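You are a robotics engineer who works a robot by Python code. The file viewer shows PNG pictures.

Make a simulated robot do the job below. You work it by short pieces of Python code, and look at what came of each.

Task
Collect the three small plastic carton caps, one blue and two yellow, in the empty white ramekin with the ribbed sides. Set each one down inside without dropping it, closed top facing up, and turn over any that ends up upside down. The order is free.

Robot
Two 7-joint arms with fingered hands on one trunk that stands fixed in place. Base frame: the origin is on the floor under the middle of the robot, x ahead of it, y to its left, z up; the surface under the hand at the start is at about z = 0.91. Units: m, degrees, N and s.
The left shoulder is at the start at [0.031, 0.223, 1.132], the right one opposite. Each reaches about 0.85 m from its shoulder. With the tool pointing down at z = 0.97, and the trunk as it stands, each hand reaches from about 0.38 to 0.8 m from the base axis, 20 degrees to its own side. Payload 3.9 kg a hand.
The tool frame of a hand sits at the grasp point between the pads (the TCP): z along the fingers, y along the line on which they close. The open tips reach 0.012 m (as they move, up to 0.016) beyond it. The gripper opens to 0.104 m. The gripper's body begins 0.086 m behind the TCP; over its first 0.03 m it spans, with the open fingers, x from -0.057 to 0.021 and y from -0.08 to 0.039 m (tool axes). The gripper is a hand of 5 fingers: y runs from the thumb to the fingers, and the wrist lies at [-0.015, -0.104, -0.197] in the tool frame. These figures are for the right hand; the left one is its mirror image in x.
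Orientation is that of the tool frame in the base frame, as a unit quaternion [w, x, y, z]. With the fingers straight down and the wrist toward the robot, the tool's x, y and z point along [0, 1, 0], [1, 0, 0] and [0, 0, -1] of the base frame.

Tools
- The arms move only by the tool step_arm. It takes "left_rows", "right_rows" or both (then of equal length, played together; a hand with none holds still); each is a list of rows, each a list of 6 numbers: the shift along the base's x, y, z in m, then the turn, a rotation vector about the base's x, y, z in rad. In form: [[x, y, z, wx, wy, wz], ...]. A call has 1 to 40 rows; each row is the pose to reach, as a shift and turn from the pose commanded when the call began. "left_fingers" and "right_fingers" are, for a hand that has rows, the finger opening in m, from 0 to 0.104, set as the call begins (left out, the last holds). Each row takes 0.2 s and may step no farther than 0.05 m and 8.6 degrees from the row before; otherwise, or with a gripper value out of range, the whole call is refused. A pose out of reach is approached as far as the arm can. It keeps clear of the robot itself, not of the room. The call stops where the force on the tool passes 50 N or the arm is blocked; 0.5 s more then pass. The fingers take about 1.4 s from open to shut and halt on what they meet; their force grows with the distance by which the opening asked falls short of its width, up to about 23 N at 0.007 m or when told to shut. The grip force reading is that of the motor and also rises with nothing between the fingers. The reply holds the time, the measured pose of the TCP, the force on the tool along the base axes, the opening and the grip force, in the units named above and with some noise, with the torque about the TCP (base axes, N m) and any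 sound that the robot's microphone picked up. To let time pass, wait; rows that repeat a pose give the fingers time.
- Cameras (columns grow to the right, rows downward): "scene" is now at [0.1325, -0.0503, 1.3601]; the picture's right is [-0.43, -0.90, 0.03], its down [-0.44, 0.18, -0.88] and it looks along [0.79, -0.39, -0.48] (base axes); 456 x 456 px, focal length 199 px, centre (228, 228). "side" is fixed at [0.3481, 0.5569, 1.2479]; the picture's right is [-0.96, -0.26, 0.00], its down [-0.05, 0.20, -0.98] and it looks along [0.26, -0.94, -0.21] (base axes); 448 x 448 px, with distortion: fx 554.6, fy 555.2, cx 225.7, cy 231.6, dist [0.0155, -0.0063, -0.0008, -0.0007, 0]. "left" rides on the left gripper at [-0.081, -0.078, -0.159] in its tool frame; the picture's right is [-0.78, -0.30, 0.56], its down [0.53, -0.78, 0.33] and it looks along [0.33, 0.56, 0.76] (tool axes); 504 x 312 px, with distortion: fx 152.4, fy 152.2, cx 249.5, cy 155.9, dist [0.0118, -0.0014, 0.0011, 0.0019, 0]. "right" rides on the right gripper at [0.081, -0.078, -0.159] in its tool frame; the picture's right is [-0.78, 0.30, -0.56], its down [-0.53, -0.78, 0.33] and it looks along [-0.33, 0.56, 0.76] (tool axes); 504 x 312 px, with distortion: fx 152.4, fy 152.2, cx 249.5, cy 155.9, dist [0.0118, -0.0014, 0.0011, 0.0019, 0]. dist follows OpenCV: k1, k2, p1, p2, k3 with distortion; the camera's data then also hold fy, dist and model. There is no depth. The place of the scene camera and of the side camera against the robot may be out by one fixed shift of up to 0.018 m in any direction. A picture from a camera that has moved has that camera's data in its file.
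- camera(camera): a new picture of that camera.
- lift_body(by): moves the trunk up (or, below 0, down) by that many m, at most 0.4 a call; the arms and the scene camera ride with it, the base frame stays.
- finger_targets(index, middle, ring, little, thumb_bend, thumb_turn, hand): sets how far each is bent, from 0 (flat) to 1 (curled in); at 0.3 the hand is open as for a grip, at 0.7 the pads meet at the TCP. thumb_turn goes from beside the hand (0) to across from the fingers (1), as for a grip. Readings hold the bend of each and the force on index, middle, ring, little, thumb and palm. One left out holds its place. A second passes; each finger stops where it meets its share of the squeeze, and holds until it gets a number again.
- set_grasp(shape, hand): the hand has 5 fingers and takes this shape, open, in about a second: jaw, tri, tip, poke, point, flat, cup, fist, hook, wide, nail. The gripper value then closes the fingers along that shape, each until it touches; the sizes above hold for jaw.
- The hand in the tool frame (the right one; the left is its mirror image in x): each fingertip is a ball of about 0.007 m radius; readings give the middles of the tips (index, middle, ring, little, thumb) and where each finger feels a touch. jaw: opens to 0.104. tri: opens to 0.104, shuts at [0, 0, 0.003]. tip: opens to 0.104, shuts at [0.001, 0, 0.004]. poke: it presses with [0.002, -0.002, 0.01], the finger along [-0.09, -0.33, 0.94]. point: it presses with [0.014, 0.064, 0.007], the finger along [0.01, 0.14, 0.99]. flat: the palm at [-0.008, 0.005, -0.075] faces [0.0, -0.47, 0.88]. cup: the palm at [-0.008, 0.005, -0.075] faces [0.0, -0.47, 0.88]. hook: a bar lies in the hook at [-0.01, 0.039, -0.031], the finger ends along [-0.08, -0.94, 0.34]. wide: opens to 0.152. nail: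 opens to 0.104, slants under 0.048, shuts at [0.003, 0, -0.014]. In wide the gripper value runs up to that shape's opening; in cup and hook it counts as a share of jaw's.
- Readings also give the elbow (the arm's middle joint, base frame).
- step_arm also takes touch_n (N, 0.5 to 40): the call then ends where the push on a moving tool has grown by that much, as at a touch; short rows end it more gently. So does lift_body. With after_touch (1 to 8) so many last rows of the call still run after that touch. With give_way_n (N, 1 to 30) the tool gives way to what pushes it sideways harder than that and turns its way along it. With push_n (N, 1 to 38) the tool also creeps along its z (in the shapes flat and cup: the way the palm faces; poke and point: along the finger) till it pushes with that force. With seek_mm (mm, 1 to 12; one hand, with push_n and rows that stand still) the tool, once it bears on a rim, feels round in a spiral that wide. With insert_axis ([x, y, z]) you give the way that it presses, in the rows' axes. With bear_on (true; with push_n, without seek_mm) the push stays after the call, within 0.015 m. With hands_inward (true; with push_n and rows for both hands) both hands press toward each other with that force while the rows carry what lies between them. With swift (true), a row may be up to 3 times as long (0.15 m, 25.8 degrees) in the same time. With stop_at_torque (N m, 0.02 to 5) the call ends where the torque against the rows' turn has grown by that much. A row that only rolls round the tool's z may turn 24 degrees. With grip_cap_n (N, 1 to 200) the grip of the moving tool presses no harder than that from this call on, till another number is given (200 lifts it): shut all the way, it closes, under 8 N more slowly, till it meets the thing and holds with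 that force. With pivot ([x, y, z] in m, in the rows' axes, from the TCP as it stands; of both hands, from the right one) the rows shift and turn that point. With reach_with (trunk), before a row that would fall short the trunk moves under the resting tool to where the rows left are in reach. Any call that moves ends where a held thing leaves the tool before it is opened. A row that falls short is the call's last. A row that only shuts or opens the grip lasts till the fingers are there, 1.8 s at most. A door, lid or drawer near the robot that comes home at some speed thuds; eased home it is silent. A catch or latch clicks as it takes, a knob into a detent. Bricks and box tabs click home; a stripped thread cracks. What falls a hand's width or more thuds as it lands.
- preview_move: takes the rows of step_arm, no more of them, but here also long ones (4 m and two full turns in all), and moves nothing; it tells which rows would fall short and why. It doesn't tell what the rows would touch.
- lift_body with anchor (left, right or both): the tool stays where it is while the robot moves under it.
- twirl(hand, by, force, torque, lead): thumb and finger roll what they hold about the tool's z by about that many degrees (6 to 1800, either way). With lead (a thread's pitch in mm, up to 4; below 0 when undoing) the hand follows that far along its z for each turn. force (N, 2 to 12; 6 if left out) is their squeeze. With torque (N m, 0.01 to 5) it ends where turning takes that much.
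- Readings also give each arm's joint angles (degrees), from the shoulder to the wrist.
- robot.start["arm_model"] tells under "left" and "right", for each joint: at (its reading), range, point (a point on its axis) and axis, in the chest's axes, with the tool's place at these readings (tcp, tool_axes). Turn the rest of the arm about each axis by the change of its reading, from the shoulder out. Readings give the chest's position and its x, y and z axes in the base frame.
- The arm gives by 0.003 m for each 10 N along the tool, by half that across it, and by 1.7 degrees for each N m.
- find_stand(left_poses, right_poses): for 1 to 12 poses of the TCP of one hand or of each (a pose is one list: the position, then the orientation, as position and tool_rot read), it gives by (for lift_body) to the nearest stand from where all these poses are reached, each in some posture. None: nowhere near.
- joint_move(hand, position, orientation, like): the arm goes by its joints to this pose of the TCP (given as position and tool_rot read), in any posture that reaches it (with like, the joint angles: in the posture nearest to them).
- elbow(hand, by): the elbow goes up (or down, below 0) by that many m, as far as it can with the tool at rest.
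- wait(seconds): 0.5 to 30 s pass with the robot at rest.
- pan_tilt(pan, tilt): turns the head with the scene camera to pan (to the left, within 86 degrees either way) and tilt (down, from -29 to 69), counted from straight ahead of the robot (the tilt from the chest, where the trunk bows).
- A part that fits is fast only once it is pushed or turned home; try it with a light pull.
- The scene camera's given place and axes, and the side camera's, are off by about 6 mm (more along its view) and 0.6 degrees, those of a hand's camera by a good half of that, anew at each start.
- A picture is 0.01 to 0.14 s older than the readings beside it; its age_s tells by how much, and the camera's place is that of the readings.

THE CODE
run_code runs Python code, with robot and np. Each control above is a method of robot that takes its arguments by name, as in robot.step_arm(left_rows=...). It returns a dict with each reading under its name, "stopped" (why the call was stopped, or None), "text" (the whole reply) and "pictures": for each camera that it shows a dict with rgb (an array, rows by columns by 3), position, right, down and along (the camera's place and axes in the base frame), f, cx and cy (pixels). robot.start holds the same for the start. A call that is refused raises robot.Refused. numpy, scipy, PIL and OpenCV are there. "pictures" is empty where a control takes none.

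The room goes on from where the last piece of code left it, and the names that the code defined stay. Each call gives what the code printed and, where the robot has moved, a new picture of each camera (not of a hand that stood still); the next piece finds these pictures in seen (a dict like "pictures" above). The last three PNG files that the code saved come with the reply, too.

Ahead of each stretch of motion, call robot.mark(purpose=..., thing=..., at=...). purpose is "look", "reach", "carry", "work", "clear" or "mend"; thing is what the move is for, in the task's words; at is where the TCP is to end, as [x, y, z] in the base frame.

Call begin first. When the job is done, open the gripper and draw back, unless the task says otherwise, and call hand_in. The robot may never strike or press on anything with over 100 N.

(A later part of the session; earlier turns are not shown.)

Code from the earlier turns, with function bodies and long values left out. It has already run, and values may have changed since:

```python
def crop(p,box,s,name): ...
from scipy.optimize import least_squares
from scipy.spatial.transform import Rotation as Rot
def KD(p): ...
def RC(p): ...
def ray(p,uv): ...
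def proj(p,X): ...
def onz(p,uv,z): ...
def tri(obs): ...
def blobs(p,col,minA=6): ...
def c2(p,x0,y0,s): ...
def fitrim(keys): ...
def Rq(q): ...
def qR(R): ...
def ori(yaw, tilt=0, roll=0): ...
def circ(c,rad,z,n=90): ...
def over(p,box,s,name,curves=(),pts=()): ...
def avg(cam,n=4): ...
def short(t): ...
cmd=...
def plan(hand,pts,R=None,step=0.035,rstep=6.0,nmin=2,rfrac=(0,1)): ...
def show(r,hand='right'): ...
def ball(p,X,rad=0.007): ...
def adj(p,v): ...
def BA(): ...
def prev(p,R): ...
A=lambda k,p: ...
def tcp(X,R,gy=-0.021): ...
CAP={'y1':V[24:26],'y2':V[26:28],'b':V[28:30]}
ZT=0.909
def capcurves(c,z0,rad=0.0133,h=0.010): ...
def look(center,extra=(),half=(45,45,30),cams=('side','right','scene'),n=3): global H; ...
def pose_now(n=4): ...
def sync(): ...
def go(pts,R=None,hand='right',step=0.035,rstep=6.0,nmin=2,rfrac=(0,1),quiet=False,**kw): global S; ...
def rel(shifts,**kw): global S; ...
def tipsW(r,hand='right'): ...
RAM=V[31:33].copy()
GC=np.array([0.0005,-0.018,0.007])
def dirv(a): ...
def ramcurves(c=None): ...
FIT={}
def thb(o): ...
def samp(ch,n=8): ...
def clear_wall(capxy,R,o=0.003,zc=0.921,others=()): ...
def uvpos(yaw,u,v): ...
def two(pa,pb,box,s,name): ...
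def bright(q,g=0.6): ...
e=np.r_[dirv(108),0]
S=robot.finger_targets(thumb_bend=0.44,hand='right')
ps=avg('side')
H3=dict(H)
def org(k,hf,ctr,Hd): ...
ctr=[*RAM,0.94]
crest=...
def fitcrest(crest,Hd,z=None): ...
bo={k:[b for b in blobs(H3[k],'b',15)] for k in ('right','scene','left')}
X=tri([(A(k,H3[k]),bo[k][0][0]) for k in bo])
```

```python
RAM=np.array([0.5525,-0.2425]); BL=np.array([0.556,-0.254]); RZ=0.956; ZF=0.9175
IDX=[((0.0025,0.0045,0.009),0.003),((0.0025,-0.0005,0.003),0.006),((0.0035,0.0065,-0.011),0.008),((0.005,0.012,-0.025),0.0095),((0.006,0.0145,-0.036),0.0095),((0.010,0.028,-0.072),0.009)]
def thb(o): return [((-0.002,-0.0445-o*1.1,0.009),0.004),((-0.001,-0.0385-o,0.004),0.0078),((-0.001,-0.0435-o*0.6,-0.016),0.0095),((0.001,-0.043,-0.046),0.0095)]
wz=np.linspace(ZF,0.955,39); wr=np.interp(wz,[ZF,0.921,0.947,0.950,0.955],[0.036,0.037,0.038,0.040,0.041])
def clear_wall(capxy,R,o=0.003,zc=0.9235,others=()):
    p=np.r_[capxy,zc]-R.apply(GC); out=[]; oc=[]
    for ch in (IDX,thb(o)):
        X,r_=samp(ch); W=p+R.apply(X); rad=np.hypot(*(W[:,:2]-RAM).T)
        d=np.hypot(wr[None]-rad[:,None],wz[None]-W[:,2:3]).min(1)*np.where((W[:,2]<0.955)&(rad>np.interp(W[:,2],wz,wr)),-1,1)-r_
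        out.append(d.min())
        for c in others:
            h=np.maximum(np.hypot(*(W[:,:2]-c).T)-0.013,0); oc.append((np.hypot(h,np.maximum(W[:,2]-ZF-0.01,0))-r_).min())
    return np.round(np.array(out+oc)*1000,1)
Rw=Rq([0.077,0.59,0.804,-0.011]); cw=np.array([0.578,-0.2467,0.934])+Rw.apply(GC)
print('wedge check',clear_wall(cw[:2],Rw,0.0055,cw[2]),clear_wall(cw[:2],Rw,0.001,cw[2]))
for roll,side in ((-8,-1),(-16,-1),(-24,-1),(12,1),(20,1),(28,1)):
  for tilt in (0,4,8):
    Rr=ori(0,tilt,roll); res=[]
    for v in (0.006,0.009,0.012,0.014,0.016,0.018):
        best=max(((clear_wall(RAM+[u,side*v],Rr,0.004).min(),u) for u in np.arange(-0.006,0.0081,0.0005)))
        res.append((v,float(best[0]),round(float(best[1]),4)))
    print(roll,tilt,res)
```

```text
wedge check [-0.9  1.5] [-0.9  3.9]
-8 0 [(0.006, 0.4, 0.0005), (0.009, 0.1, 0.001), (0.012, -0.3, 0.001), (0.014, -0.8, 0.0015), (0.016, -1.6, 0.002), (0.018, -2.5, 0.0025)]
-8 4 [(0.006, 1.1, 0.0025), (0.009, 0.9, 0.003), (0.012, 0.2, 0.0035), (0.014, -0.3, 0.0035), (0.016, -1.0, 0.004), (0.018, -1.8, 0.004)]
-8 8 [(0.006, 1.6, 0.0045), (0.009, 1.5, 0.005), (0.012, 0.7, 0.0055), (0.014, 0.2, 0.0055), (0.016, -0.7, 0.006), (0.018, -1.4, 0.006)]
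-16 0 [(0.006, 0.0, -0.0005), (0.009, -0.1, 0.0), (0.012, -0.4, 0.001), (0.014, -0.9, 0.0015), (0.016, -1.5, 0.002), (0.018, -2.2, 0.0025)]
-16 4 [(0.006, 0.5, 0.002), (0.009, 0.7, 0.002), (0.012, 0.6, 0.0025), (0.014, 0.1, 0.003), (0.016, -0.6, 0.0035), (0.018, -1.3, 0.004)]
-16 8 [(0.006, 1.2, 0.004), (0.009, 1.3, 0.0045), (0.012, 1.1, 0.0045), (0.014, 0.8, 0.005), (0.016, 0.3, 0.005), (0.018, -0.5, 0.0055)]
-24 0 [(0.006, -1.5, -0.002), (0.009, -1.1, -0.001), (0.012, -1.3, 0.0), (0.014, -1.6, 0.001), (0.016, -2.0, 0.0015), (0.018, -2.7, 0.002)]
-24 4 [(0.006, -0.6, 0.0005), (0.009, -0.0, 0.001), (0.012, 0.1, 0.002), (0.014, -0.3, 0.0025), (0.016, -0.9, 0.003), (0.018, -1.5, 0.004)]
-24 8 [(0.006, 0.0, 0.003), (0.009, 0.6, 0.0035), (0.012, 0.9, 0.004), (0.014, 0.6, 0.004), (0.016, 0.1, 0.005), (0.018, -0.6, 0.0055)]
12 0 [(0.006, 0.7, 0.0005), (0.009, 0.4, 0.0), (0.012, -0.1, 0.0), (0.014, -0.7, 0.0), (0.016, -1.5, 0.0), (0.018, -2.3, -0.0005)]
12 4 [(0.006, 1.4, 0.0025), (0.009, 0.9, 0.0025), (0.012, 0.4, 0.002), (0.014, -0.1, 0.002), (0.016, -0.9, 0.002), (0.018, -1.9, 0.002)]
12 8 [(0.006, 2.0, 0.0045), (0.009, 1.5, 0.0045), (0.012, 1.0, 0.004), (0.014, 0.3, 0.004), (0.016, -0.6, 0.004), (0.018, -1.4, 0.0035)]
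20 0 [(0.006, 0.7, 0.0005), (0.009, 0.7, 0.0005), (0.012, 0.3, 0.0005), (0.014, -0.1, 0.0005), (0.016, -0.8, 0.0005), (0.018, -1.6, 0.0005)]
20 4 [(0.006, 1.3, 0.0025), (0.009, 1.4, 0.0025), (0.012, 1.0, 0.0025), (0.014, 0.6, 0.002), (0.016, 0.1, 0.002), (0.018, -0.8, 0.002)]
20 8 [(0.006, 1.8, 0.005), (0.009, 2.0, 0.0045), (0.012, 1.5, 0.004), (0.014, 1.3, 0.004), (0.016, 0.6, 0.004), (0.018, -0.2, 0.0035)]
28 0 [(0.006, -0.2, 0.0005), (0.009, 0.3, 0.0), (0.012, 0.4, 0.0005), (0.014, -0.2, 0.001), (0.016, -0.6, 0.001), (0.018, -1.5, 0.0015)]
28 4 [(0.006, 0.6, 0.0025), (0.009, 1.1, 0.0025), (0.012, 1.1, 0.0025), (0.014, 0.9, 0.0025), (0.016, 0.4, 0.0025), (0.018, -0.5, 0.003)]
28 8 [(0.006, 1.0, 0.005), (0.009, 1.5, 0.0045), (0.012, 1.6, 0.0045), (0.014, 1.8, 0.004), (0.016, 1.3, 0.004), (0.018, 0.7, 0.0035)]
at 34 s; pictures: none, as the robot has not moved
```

```python
robot.mark(purpose="mend",thing="blue carton cap",at=[0.564,-0.246,0.931])
S=robot.finger_targets(thumb_bend=0.60,hand='right'); show(S)
Rm=ori(17,2,-2)
GM=np.array([0.002,-0.0115,0.003])
go([np.r_[uvpos(17,-0.001,0.008),0.962]-Rm.apply(GM),np.r_[uvpos(17,-0.001,0.008),0.9295]-Rm.apply(GM)],Rm,step=0.010,rfrac=(0,0.6))
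p,R=sync(); print((p+R.apply(GM)).round(4), tipsW(S)[[0,4]].round(4))
look([*RAM,0.94],[circ(RAM,.045,RZ),circ(RAM,.036,ZF),circ(BL,.013,ZF+.01)],half=(55,25,55),cams=('right','scene','left'))
```

```text
t 34.7 stopped None
   position [0.5738, -0.2384, 0.9869]
   tool_rot [0.078, 0.589, 0.804, -0.013]
   ft_force [-0.2, 0.4, -0.4]
   ft_torque [0.0, 0.03, -0.02]
   finger_gap 0.0074
   grip_force 0.1
   bend [0.72, 0.15, 0.15, 0.16, 0.6, 0.98]
   finger forces [0.1, 0.0, 0.0, 0.0, 0.1, 0.0]
   fingertips [[0.0033, -0.0005, 0.0033], [-0.0107, 0.0855, -0.0032], [-0.0311, 0.0802, -0.0084], [-0.0477, 0.0659, -0.0252], [0.005, -0.0215, 0.0041]]
   joint angles [86.8, 52.1, -71.6, 101.8, -119.3, 71.1, -150.1]
   ['right_mean force: [-0.07, 0.11, 0.08]', 'chest position: [-0.0067, -0.001, 1.1327]']
8 rows; aim [ 0.5606 -0.2336  0.933 ]
t 36.8 stopped None
   position [0.5593, -0.2359, 0.9337]
   tool_rot [0.027, 0.594, 0.804, 0.003]
   ft_force [-0.1, 0.1, 0.4]
   ft_torque [0.01, 0.0, -0.01]
   finger_gap 0.0073
   grip_force 0.1
   bend [0.72, 0.15, 0.15, 0.16, 0.6, 0.98]
   finger forces [0.2, 0.0, 0.0, 0.0, 0.1, 0.0]
   fingertips [[0.0033, -0.0005, 0.0033], [-0.0107, 0.0855, -0.0032], [-0.0311, 0.0802, -0.0084], [-0.0477, 0.0659, -0.0252], [0.005, -0.0215, 0.0041]]
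   joint angles [80.4, 54.4, -72.1, 102.6, -118.2, 65.3, -148.0]
   ["right joints allow a turn about the tool's z of: [330.0, -10.0]", 'chest position: [-0.0068, -0.001, 1.1327]']
   settled [ 0.5588 -0.2351  0.9342]
[ 0.5474 -0.2366  0.9307] [[ 0.5576 -0.2322  0.9307]
 [ 0.537  -0.2366  0.9291]]
at 37 s; pictures: scene, right, side, a.png, b.png, c.png
```

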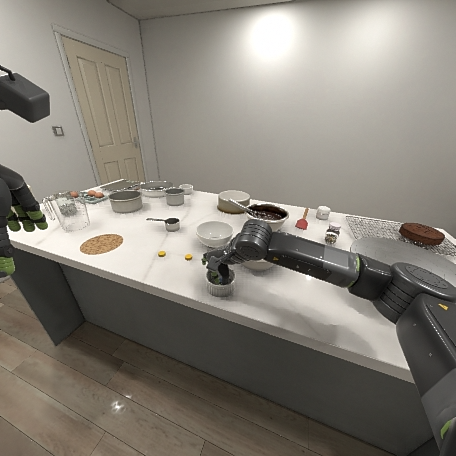

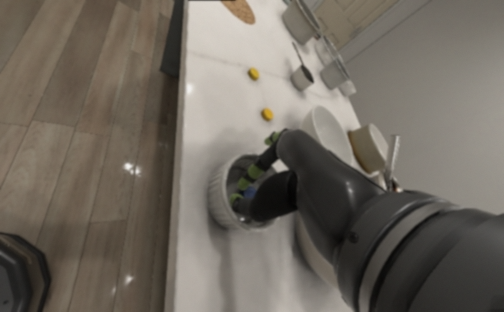

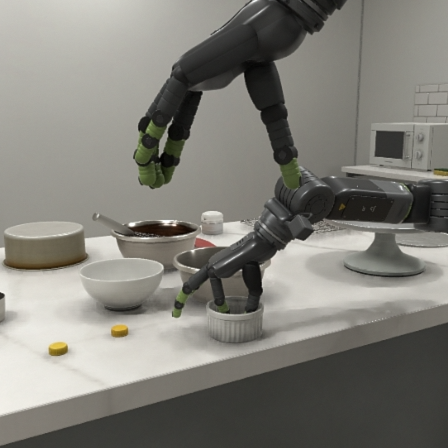

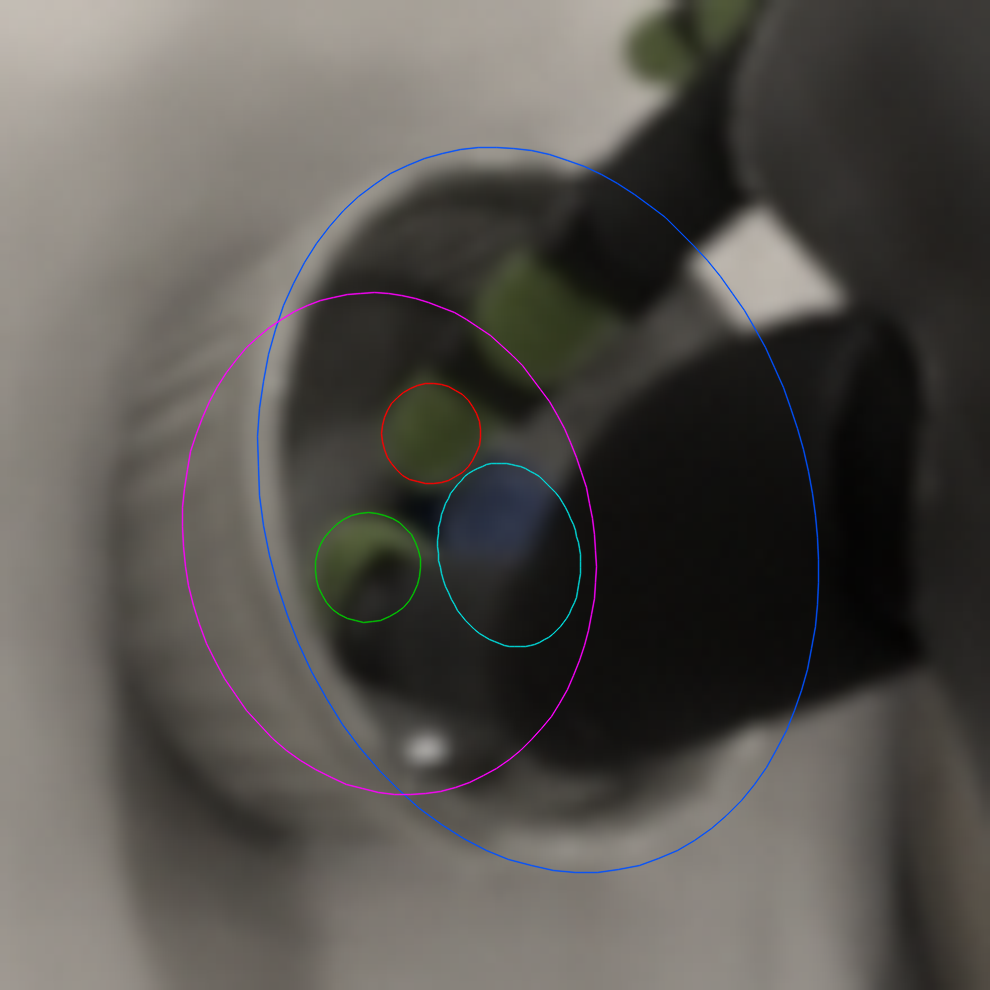

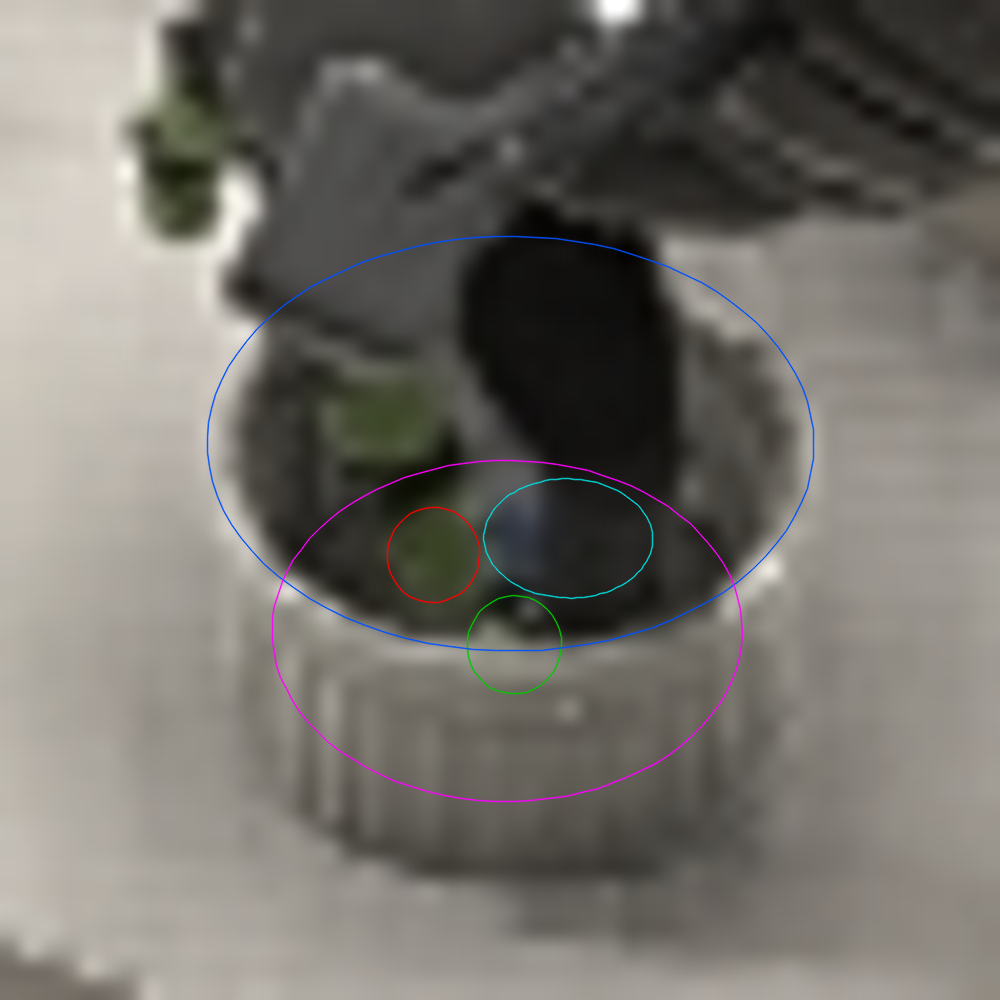

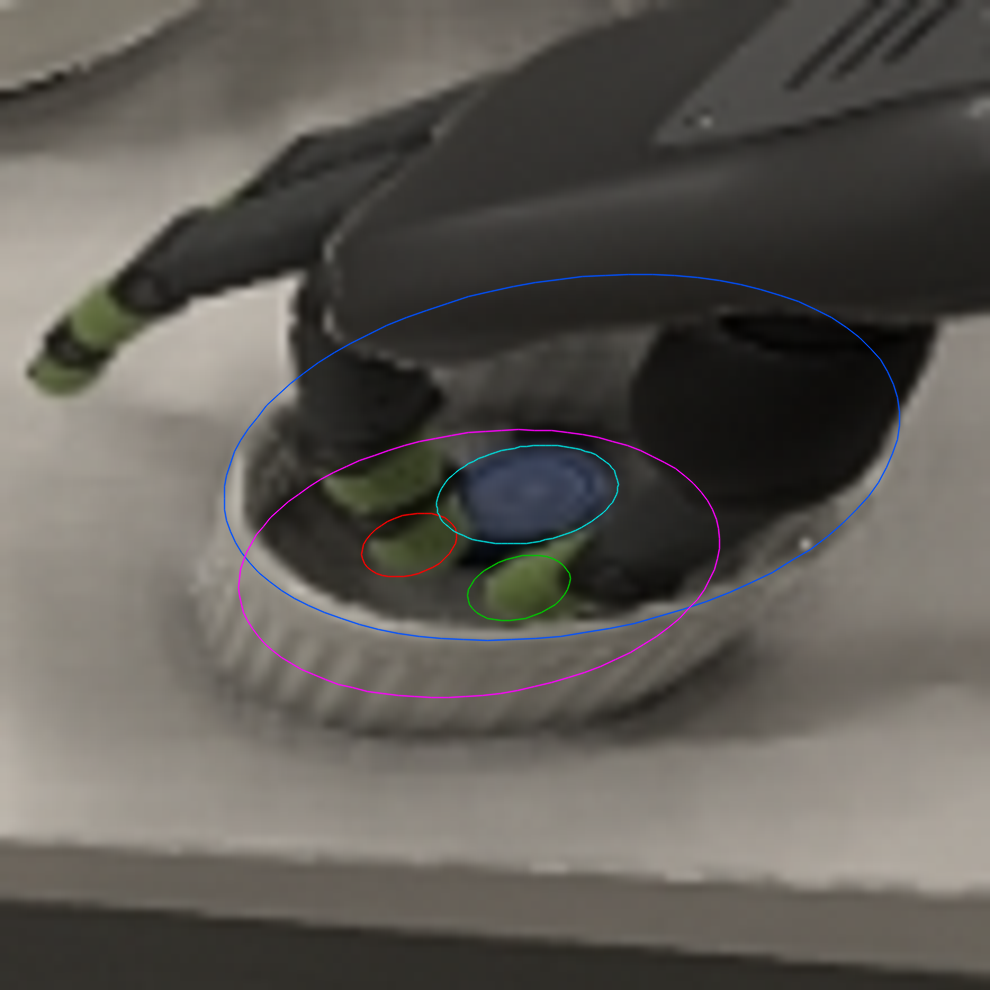

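```python
e=np.r_[dirv(107),0]; u=np.r_[dirv(17),0]; z=np.array([0,0,1.])
rel([u*0.001-z*0.002,u*0.0015-z*0.003-e*0.002,u*0.0015-z*0.003-e*0.006,u*0.0015-z*0.003-e*0.010,u*0.0015-z*0.003-e*0.0135,u*0.0015-z*0.003-e*0.016])
p,R=sync(); print(tipsW(S)[[0,4]].round(4))
look([*RAM,0.94],[circ(RAM,.045,RZ),circ(RAM,.036,ZF),circ(RAM+0.0225*dirv(-73),.013,ZF+.01)],half=(55,55),cams=('right','left'))
```

```text
t 38.3 stopped None
   position [0.5664, -0.2483, 0.931]
   tool_rot [0.027, 0.594, 0.804, 0.003]
   ft_force [-0.7, 1.5, 1.4]
   ft_torque [0.02, 0.01, -0.01]
   finger_gap 0.0086
   grip_force 1.1
   bend [0.72, 0.15, 0.15, 0.16, 0.54, 0.98]
   finger forces [0.5, 0.1, 0.0, 0.1, 1.2, 0.0]
   fingertips [[0.0033, -0.0005, 0.0033], [-0.0107, 0.0855, -0.0032], [-0.0311, 0.0802, -0.0084], [-0.0477, 0.0659, -0.0252], [0.0034, -0.0231, 0.0031]]
   joint angles [80.1, 55.0, -71.9, 100.1, -116.9, 63.8, -151.0]
   ['right_touch: [[-0.0017, -0.0024, 0.0033], -, -, -, [0.0029, -0.0232, 0.0072]]', "right joints allow a turn about the tool's z of: [190.0, -10.0]", 'chest position: [-0.007, -0.0009, 1.1327]']
   settled [ 0.5661 -0.2492  0.9306]
[[ 0.5648 -0.2462  0.9272]
 [ 0.5431 -0.2528  0.9266]]
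at 38 s; pictures: scene, right, side, a.png, b.png
```

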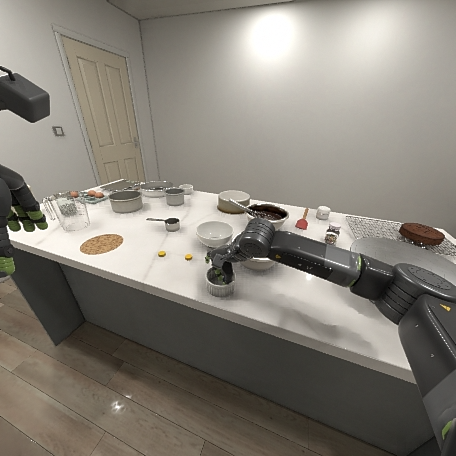

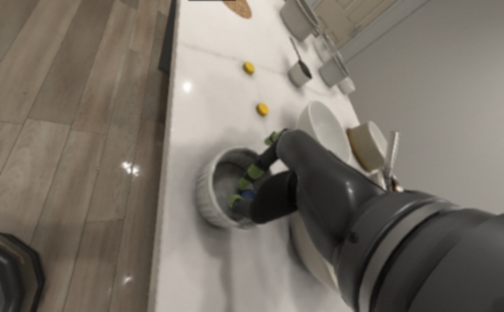

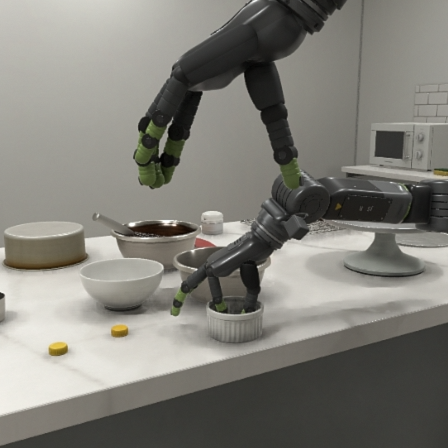

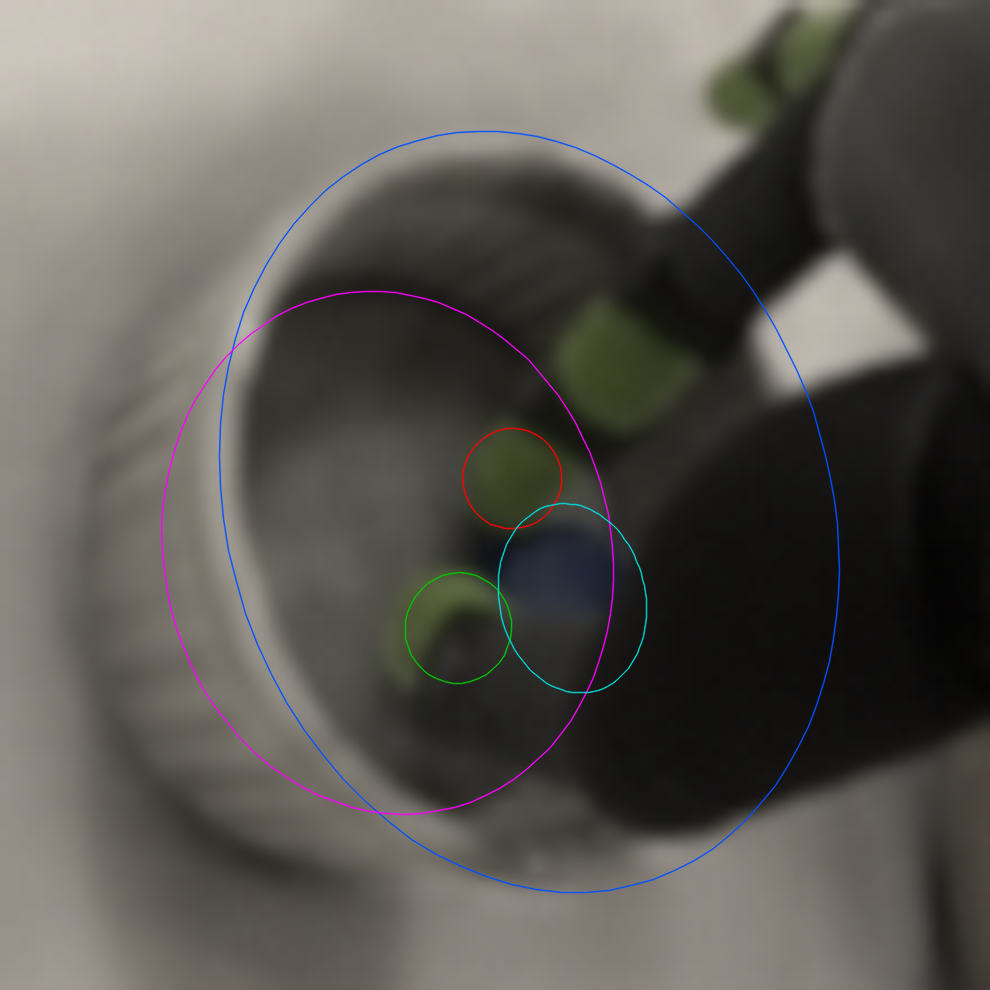

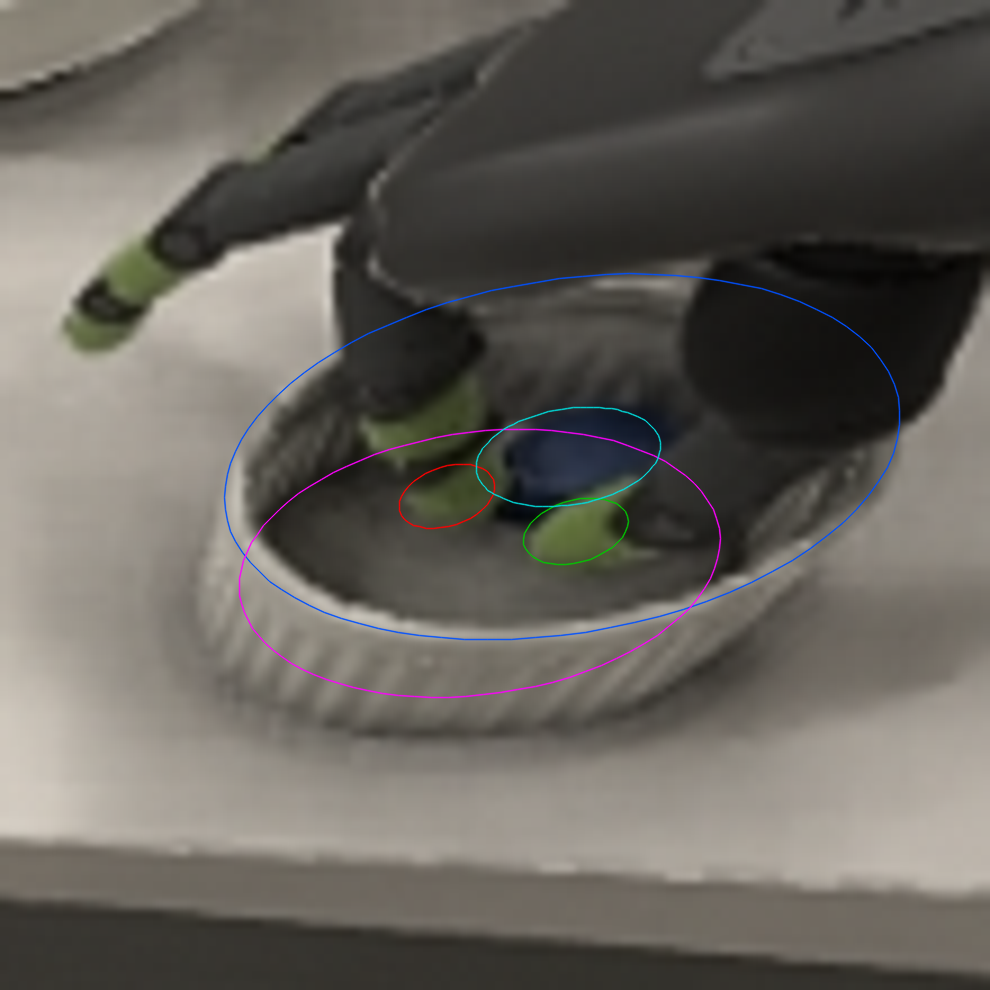

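```python
SP=[[((-0.009,0.030,-0.073),0.009),((-0.010,0.065,-0.046),0.009),((-0.0105,0.080,-0.020),0.008),((-0.0107,0.0855,-0.003),0.007)],
    [((-0.026,0.026,-0.075),0.009),((-0.028,0.060,-0.050),0.009),((-0.030,0.075,-0.025),0.008),((-0.031,0.080,-0.008),0.007)],
    [((-0.043,0.018,-0.080),0.009),((-0.045,0.048,-0.060),0.009),((-0.047,0.061,-0.040),0.008),((-0.048,0.066,-0.025),0.007)]]
def bowl_clear(p,R,nm):
    cx,cy,zt,rt=FIT[nm]; zz=np.linspace(0.909,zt+0.002,40)
    rr=np.interp(zz,[0.909,0.92,0.94,zt-0.012,zt-0.008,zt+0.002],np.array([0.55,0.68,0.82,0.92,1.0,1.0])*rt)
    m=1
    for ch in SP+[IDX,thb(0.012)]:
        X,r_=samp(ch); W=p+R.apply(X); rad=np.hypot(W[:,0]-cx,W[:,1]-cy)
        d=np.hypot(rr[None]-rad[:,None],zz[None]-W[:,2:3]).min(1)*np.where((W[:,2]<zt)&(rad<np.interp(W[:,2],zz,rr)),-1,1)-r_
        m=min(m,d.min())
    return round(m*1000,1)
def low(p,R): return round(1000*(min((p+R.apply(ch[-1][0]))[2]-0.009 for ch in SP)-ZT),1)
sync()
for yaw,roll,side in ((-25,20,1),(-32,20,1),(-38,20,1),(-45,20,1),(-45,14,1),(-95,-16,-1),(-103,-16,-1),(-110,-16,-1)):
    Rr=ori(yaw,6,roll); pp=np.r_[uvpos(yaw,0.003,side*0.0155),0.9235]-Rr.apply(GC)
    print('place',yaw,roll,[bowl_clear(pp+[0,0,dz],Rr,'steel') for dz in (0,0.015,0.03,0.045,0.06)],low(pp,Rr),short(prev(pp,Rr)),short(prev(pp+[0,0,0.06],Rr)))
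for n,roll,yaws in (('y2',-16,(-20,-10,0,10,20)),('y1',20,(-45,-35,-25,-15,-5)),('y1',15,(-45,-35,-25,-15)),('y1',25,(-45,-35,-25,-15))):
    for yaw in yaws:
        Rr=ori(yaw,1,roll); pp=tcp([*CAP[n],0.9178],Rr,-0.0225)
        print('pick',n,yaw,roll,bowl_clear(pp,Rr,'white'),low(pp,Rr),short(prev(pp,Rr))[:70],'|',short(prev(pp+[0,0,0.03],Rr))[:70])
p,R=sync(); q=A('side',avg('side',2)); u_,v_=proj(q,p+R.apply([0,0.04,-0.03]))[0].round().astype(int)
over(q,(u_-50,v_-50,u_+50,v_+50),10,'a.png',[ball(q,p+R.apply(c),r_) for ch in SP for c,r_ in ch])
```

```text
place -25 20 [np.float64(-2.2), np.float64(-4.5), np.float64(-3.8), np.float64(5.2), np.float64(18.1)] 19.0 ok ok
place -32 20 [np.float64(-4.1), np.float64(-8.9), np.float64(-8.9), np.float64(0.8), np.float64(12.4)] 19.0 ok ok
place -38 20 [np.float64(-4.1), np.float64(-10.0), np.float64(-11.4), np.float64(-3.9), np.float64(11.1)] 19.0 ok ok
place -45 20 [np.float64(-4.7), np.float64(-11.3), np.float64(-13.8), np.float64(-0.3), np.float64(12.5)] 19.0 ok ok
place -45 14 [np.float64(-4.4), np.float64(-11.1), np.float64(-13.4), np.float64(1.2), np.float64(15.6)] 22.6 ok ok
place -95 -16 [np.float64(20.0), np.float64(19.4), np.float64(20.5), np.float64(23.7), np.float64(32.5)] 28.9 ok ok
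place -103 -16 [np.float64(32.4), np.float64(32.5), np.float64(34.4), np.float64(37.5), np.float64(43.9)] 28.9 ok ok
place -110 -16 [np.float64(42.4), np.float64(43.9), np.float64(46.3), np.float64(50.0), np.float64(55.2)] 28.9 ok ok
pick y2 -20 -16 -17.1 10.7  the arm is stretched; short by 0.004 m and 1.0 degrees; the last pose | ok
pick y2 -10 -16 -4.0 10.7 ok | ok
pick y2 0 -16 11.7 10.7 ok | ok
pick y2 10 -16 27.4 10.7 ok | ok
pick y2 20 -16 40.9 10.7 ok | ok
pick y1 -45 20 30.1 1.0  the arm is stretched; short by 0.013 m and 3.0 degrees; the last pose |  the arm is stretched; short by 0.012 m and 3.0 degrees; the last pose
pick y1 -35 20 34.9 1.0  the arm is stretched; short by 0.01 m and 2.0 degrees; the last pose  |  the arm is stretched; short by 0.01 m and 2.0 degrees; the last pose 
pick y1 -25 20 43.1 1.0  the arm is stretched; short by 0.013 m and 2.0 degrees; the last pose |  the arm is stretched; short by 0.012 m and 2.0 degrees; the last pose
pick y1 -15 20 49.3 1.0  the arm is stretched; short by 0.022 m and 3.0 degrees; the last pose |  the arm is stretched; short by 0.022 m and 3.0 degrees; the last pose
pick y1 -5 20 57.2 1.0  the arm is stretched; short by 0.035 m and 4.0 degrees; the last pose |  joint 7 at its end (1 is at the shoulder); short by 0.034 m and 4.0 d
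pick y1 -45 15 32.1 3.9  the arm is stretched; short by 0.025 m and 5.0 degrees; the last pose |  the arm is stretched; short by 0.025 m and 5.0 degrees; the last pose
pick y1 -35 15 38.1 3.9  joint 4 at its end (1 is at the shoulder); short by 0.022 m and 4.0 d |  the arm is stretched; short by 0.021 m and 4.0 degrees; the last pose
pick y1 -25 15 47.5 3.9  the arm is stretched; short by 0.022 m and 4.0 degrees; the last pose |  the arm is stretched; short by 0.022 m and 4.0 degrees; the last pose
pick y1 -15 15 55.5 3.9  the arm is stretched; short by 0.027 m and 4.0 degrees; the last pose |  the arm is stretched; short by 0.027 m and 3.0 degrees; the last pose
pick y1 -45 25 29.1 -2.0 ok | ok
pick y1 -35 25 33.2 -2.0 ok | ok
pick y1 -25 25 39.0 -2.0  the arm is stretched; short by 0.005 m and 1.0 degrees; the last pose |  the arm is stretched; short by 0.004 m and 1.0 degrees; the last pose
pick y1 -15 25 44.1 -2.0  the arm is stretched; short by 0.017 m and 3.0 degrees; the last pose |  the arm is stretched; short by 0.016 m and 2.0 degrees; the last pose
at 38 s; pictures: scene, side, a.png
```

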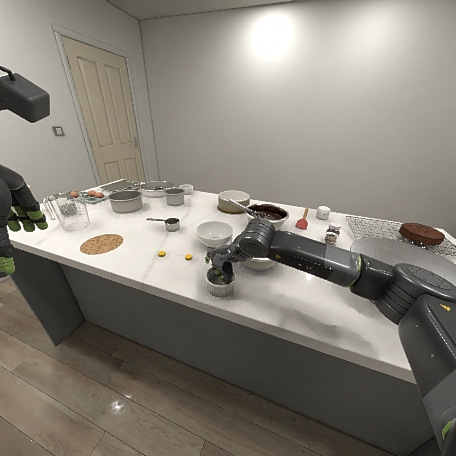

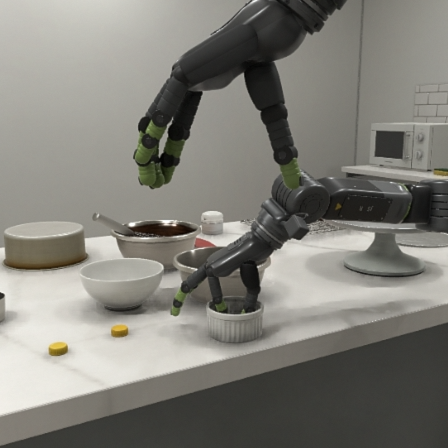

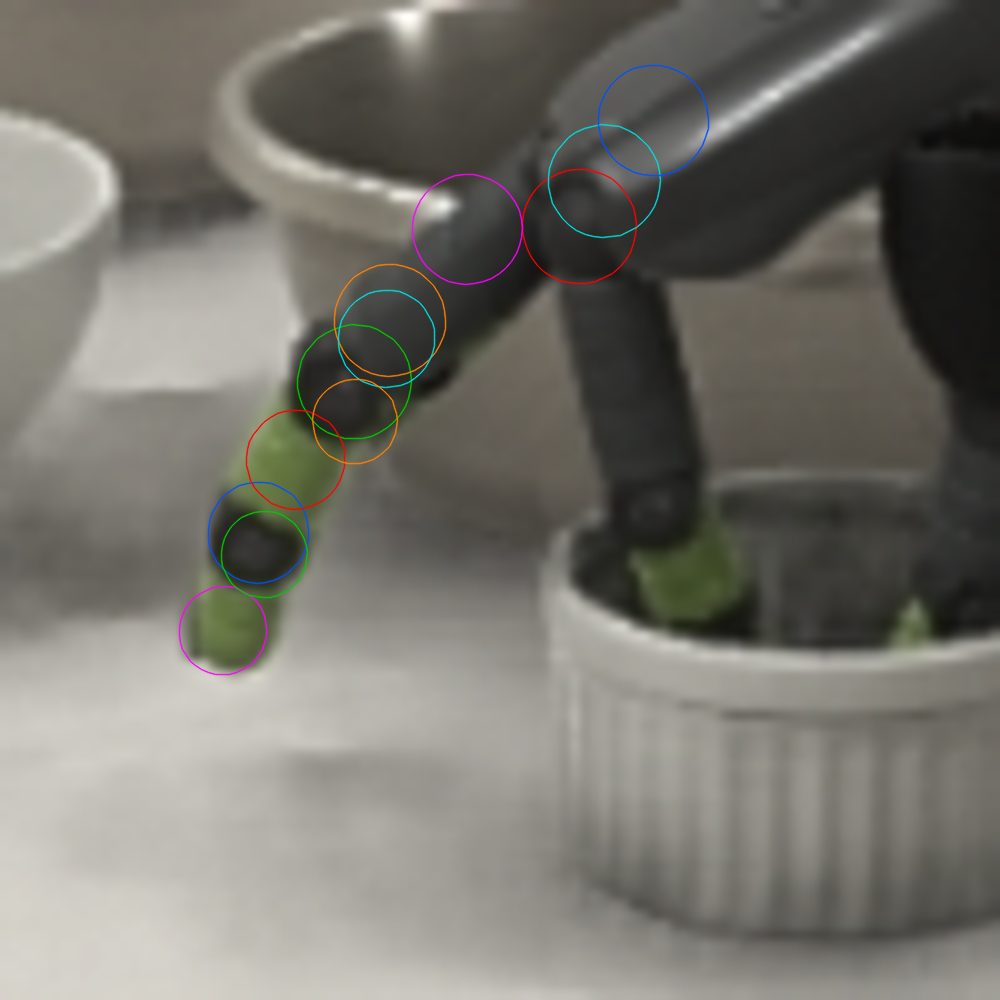

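```python
def path_clear(rows):
    p0,R0_=cmd['right']; out=[]
    for r_ in rows:
        p=p0+np.array(r_[:3]); R=Rot.from_rotvec(r_[3:])*R0_
        tip=min((p+R.apply(ch[0][0]))[2]-0.004 for ch in (IDX,thb(0)))
        out.append((p.round(3).tolist(),float(bowl_clear(p,R,'white')),float(bowl_clear(p,R,'steel')),round(tip,3)))
    return out
robot.mark(purpose="clear",thing="blue carton cap",at=[0.564,-0.243,0.98])
rel([e*0.003+z*0.001,e*0.006+z*0.005,e*0.007+z*0.016,e*0.007+z*0.032,e*0.007+z*0.047])
Ry=ori(10,0,-16)
p,R=sync(); end=tcp([*CAP['y2'],0.940],Ry,-0.0245)
pts=[p+[0.035,0.02,0.008],[0.68,-0.188,0.975],end]
rows,_,_=plan('right',pts,Ry,0.03)
pcs=path_clear(rows)
for x in pcs: print(x)
if min(min(x[1],x[2]) for x in pcs)>10:
    robot.mark(purpose="reach",thing="yellow carton cap",at=list(tcp([*CAP['y2'],0.9178],Ry,-0.0225).round(4)))
    go(pts,Ry,step=0.03)
    S=robot.finger_targets(thumb_bend=0.37,hand='right'); show(S)
    look([*CAP['y2'],0.925],capcurves(CAP['y2'],ZT),half=(50,40,25))
```

```text
t 39.3 stopped stopped in row 3 (right hand): the held thing left the tool; the commanded pose is now the measured one
   position [0.5657, -0.2483, 0.9313]
   tool_rot [0.027, 0.594, 0.804, 0.003]
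   ft_force [-0.2, 0.7, 0.5]
   ft_torque [0.02, 0.0, 0.01]
   finger_gap 0.0093
   grip_force 0.1
   bend [0.72, 0.15, 0.15, 0.16, 0.58, 0.98]
   finger forces [0.0, 0.1, 0.0, 0.0, 0.4, 0.1]
   fingertips [[0.0033, -0.0005, 0.0033], [-0.0107, 0.0855, -0.0032], [-0.0311, 0.0802, -0.0084], [-0.0477, 0.0659, -0.0252], [0.0024, -0.0238, 0.0031]]
   joint angles [80.0, 54.9, -71.9, 100.6, -117.2, 64.0, -150.5]
   ['right_touch: [-, -, -, -, [0.0075, -0.0267, 0.012]]', "right joints allow a turn about the tool's z of: [190.0, -10.0]", 'chest position: [-0.0069, -0.0011, 1.1327]', 'stopped in row 3 (right hand): the held thing left the tool; the commanded pose is now the measured one']
   settled [ 0.5642 -0.2486  0.931 ]
([0.573, -0.243, 0.933], 53.1, 41.8, np.float64(0.918))
([0.586, -0.236, 0.936], 43.3, 52.3, np.float64(0.921))
([0.604, -0.226, 0.94], 32.7, 66.6, np.float64(0.927))
([0.623, -0.214, 0.95], 25.2, 86.6, np.float64(0.936))
([0.644, -0.2, 0.963], 26.1, 99.1, np.float64(0.949))
([0.665, -0.191, 0.973], 31.8, 107.4, np.float64(0.959))
([0.687, -0.188, 0.975], 32.0, 111.3, np.float64(0.961))
([0.708, -0.187, 0.969], 28.3, 114.6, np.float64(0.956))
([0.726, -0.187, 0.96], 25.4, 119.8, np.float64(0.947))
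([0.741, -0.187, 0.95], 26.0, 125.7, np.float64(0.937))
([0.751, -0.187, 0.943], 28.9, 130.5, np.float64(0.93))
11 rows; aim [ 0.7508 -0.1871  0.9432]
t 41.9 stopped None
   position [0.752, -0.1848, 0.9442]
   tool_rot [0.104, 0.635, 0.76, -0.091]
   ft_force [-0.6, 0.0, -0.6]
   ft_torque [-0.01, 0.02, -0.01]
   finger_gap 0.0101
   grip_force 0.1
   bend [0.72, 0.15, 0.15, 0.16, 0.57, 0.99]
   finger forces [0.0, 0.0, 0.1, 0.0, 0.0, 0.0]
   fingertips [[0.0035, -0.0004, 0.002], [-0.0107, 0.0855, -0.0032], [-0.0311, 0.0802, -0.0084], [-0.0477, 0.0659, -0.0252], [0.0032, -0.0255, 0.0029]]
   joint angles [91.5, 11.1, -78.2, 35.3, -124.3, 61.7, -166.9]
   ["right joints allow a turn about the tool's z of: [40.0, 0.0]", 'chest position: [-0.0048, 0.0004, 1.1353]']
   settled [ 0.7522 -0.1843  0.9434]
t 43.7 stopped None
   position [0.7519, -0.1851, 0.9426]
   tool_rot [0.106, 0.635, 0.76, -0.09]
   ft_force [0.2, -0.6, -0.1]
   ft_torque [-0.03, 0.01, 0.02]
   finger_gap 0.0357
   grip_force 0.0
   bend [0.72, 0.15, 0.15, 0.16, 0.36, 0.98]
   finger forces [0.1, 0.1, 0.0, 0.0, 0.0, 0.0]
   fingertips [[0.0035, -0.0004, 0.002], [-0.0107, 0.0855, -0.0032], [-0.0311, 0.0802, -0.0084], [-0.0477, 0.0659, -0.0252], [-0.0008, -0.0513, 0.0031]]
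   joint angles [91.4, 11.2, -78.3, 35.4, -124.4, 61.5, -166.8]
   ['right_mean force: [0.12, -0.1, -0.08]', 'chest position: [-0.0049, 0.0003, 1.1353]']
at 44 s; pictures: scene, right, side, a.png, b.png, c.png
```

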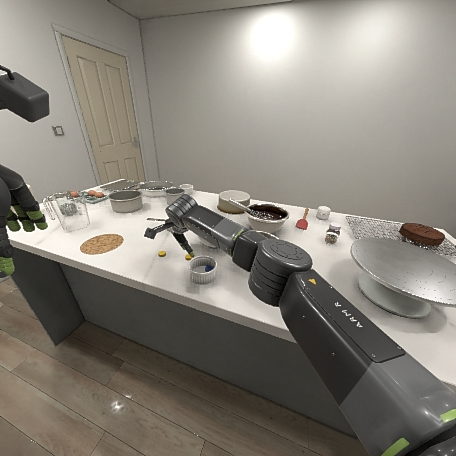

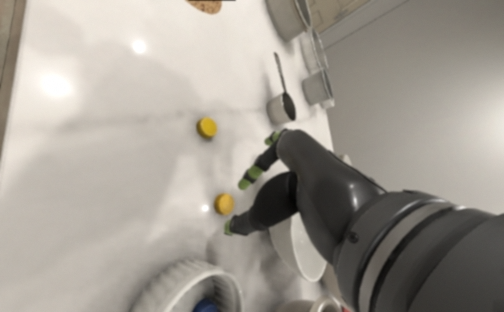

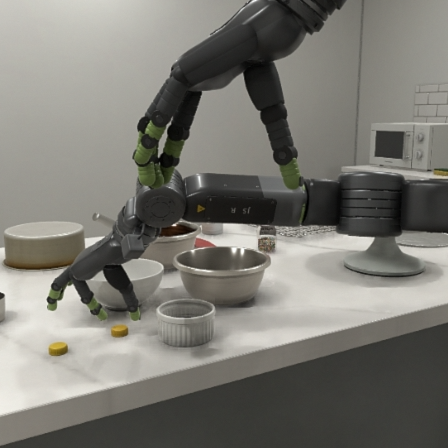

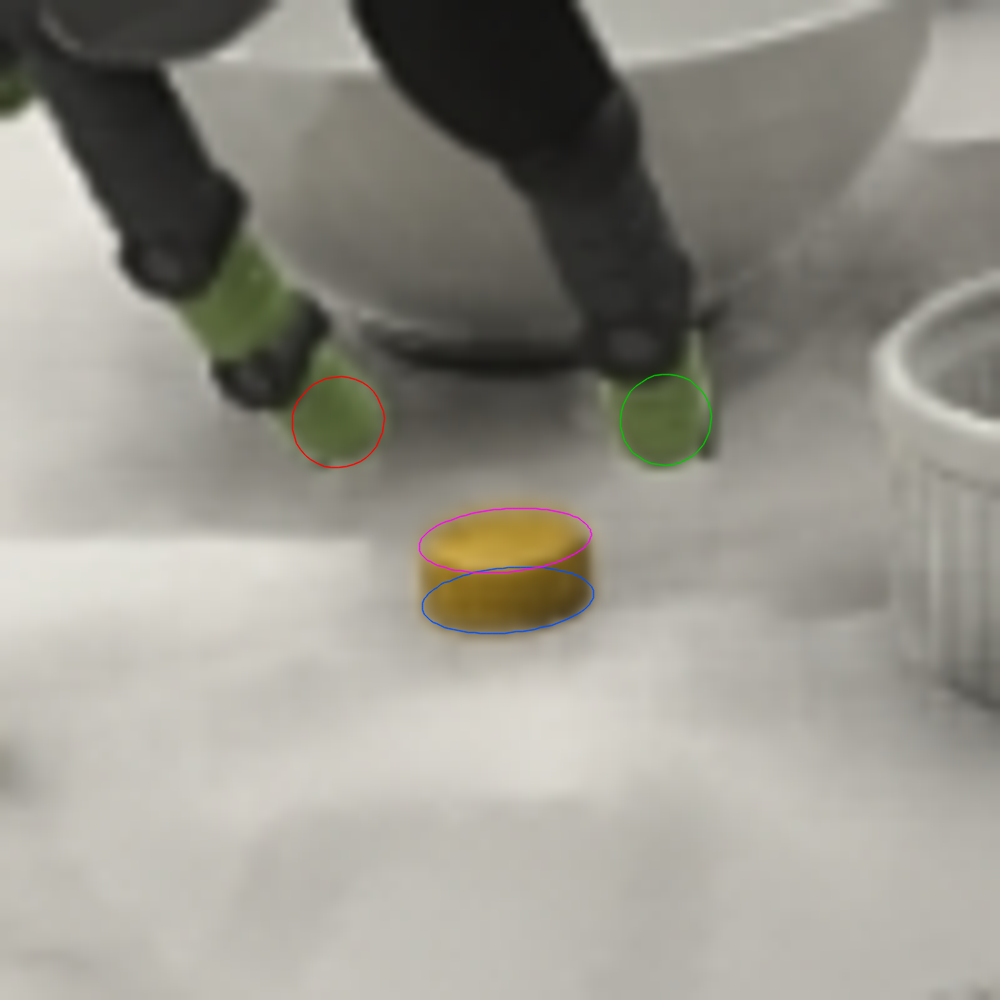

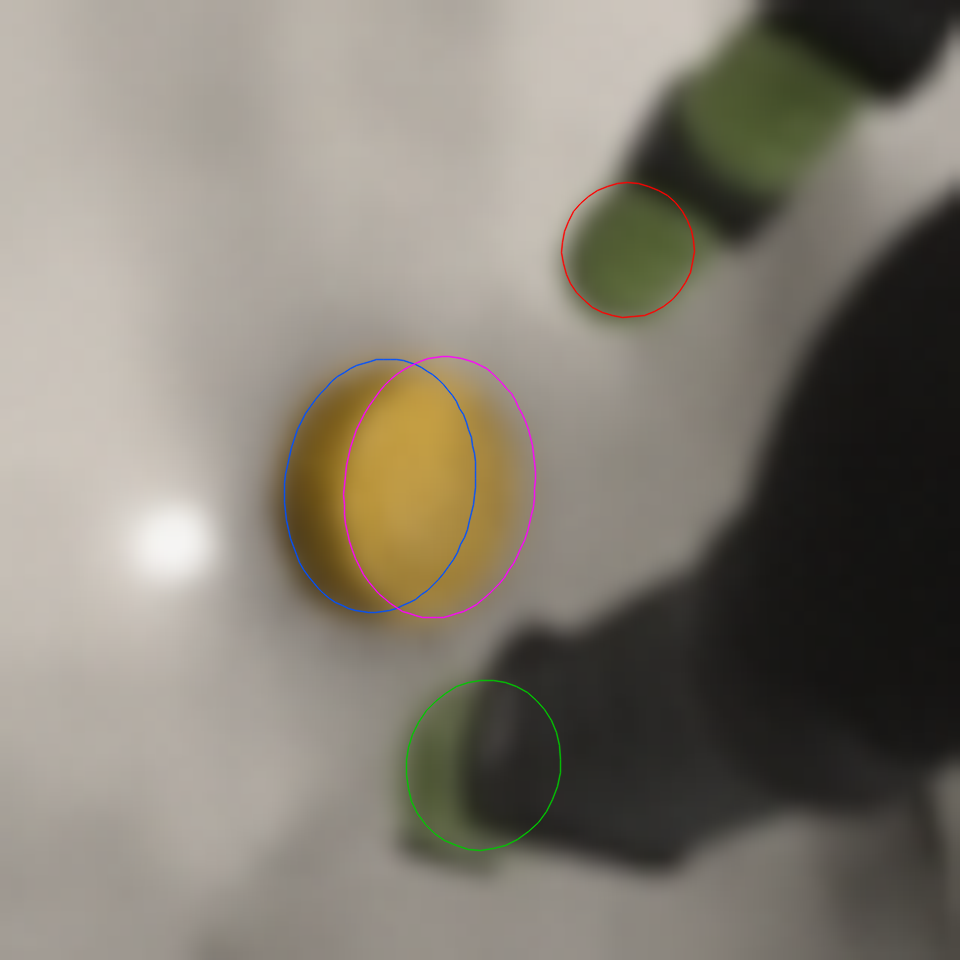

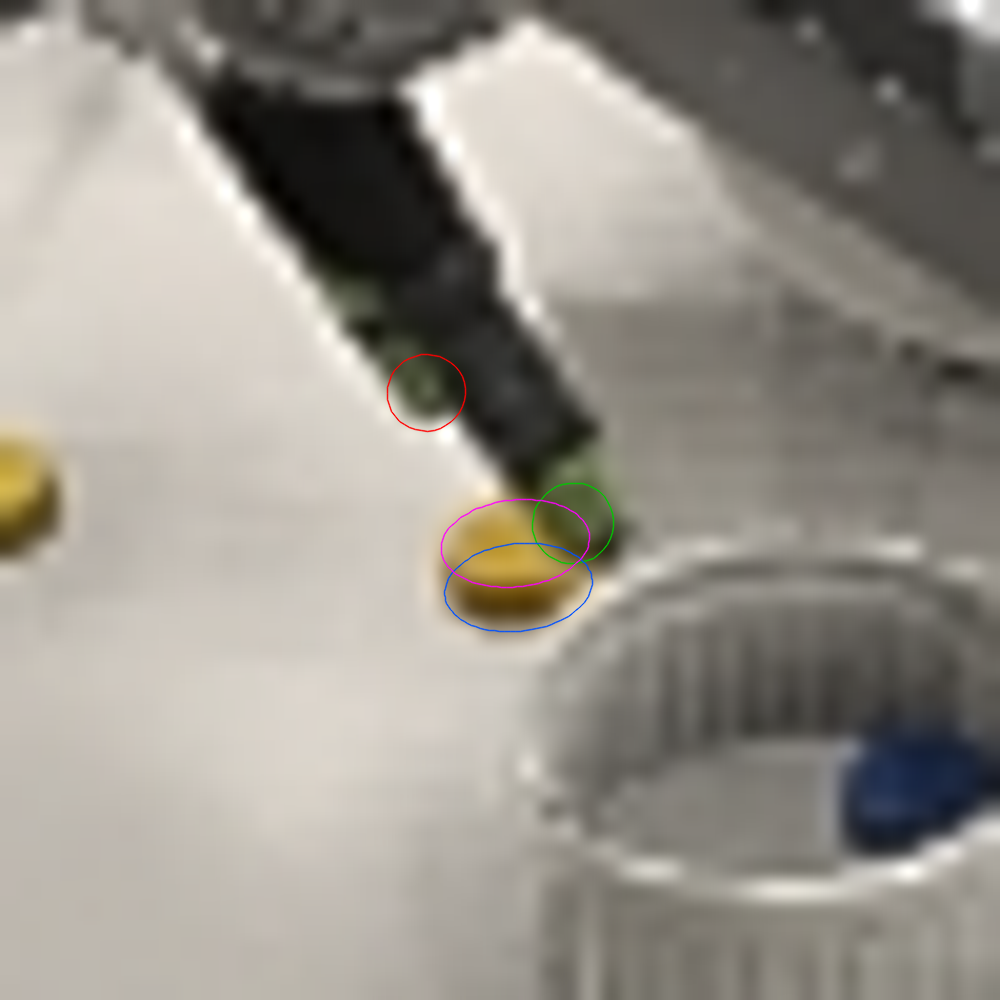

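```python
RAM0=np.array([0.5514,-0.2367])
H['left']=avg('left'); H4=dict(H)
g=onz(A('scene',H4['scene']),(203,264.5),0.956); print(g)
bo={k:[b for b in blobs(H4[k],'b',15)] for k in ('right','scene','left')}; print(bo)
c=g[:2]
for k,hf,nm in (('side',40,'a.png'),('scene',22,'b.png'),('left',45,'c.png')):
    q=A(k,H4[k]); u_,v_=proj(q,np.r_[c,0.94])[0].round().astype(int); print(k,u_-hf,v_-hf,int(500/hf))
    over(q,(u_-hf,v_-hf,u_+hf,v_+hf),int(500/hf),nm,[circ(c,.045,RZ),circ(c,.040,0.909)])
```

```text
[ 0.61460236 -0.20954756  0.956     ]
{'right': [(array([204.88, 306.77]), array([194, 300,  22,  12, 192], dtype=int32))], 'scene': [(array([208.32, 267.8 ]), array([206, 266,   6,   5,  25], dtype=int32))], 'left': [(array([403.31,  84.12]), array([397,  79,  14,  11, 112], dtype=int32))]}
side 150 277 12
scene 181 246 22
left 354 44 11
at 44 s; pictures: a.png, b.png, c.png
```

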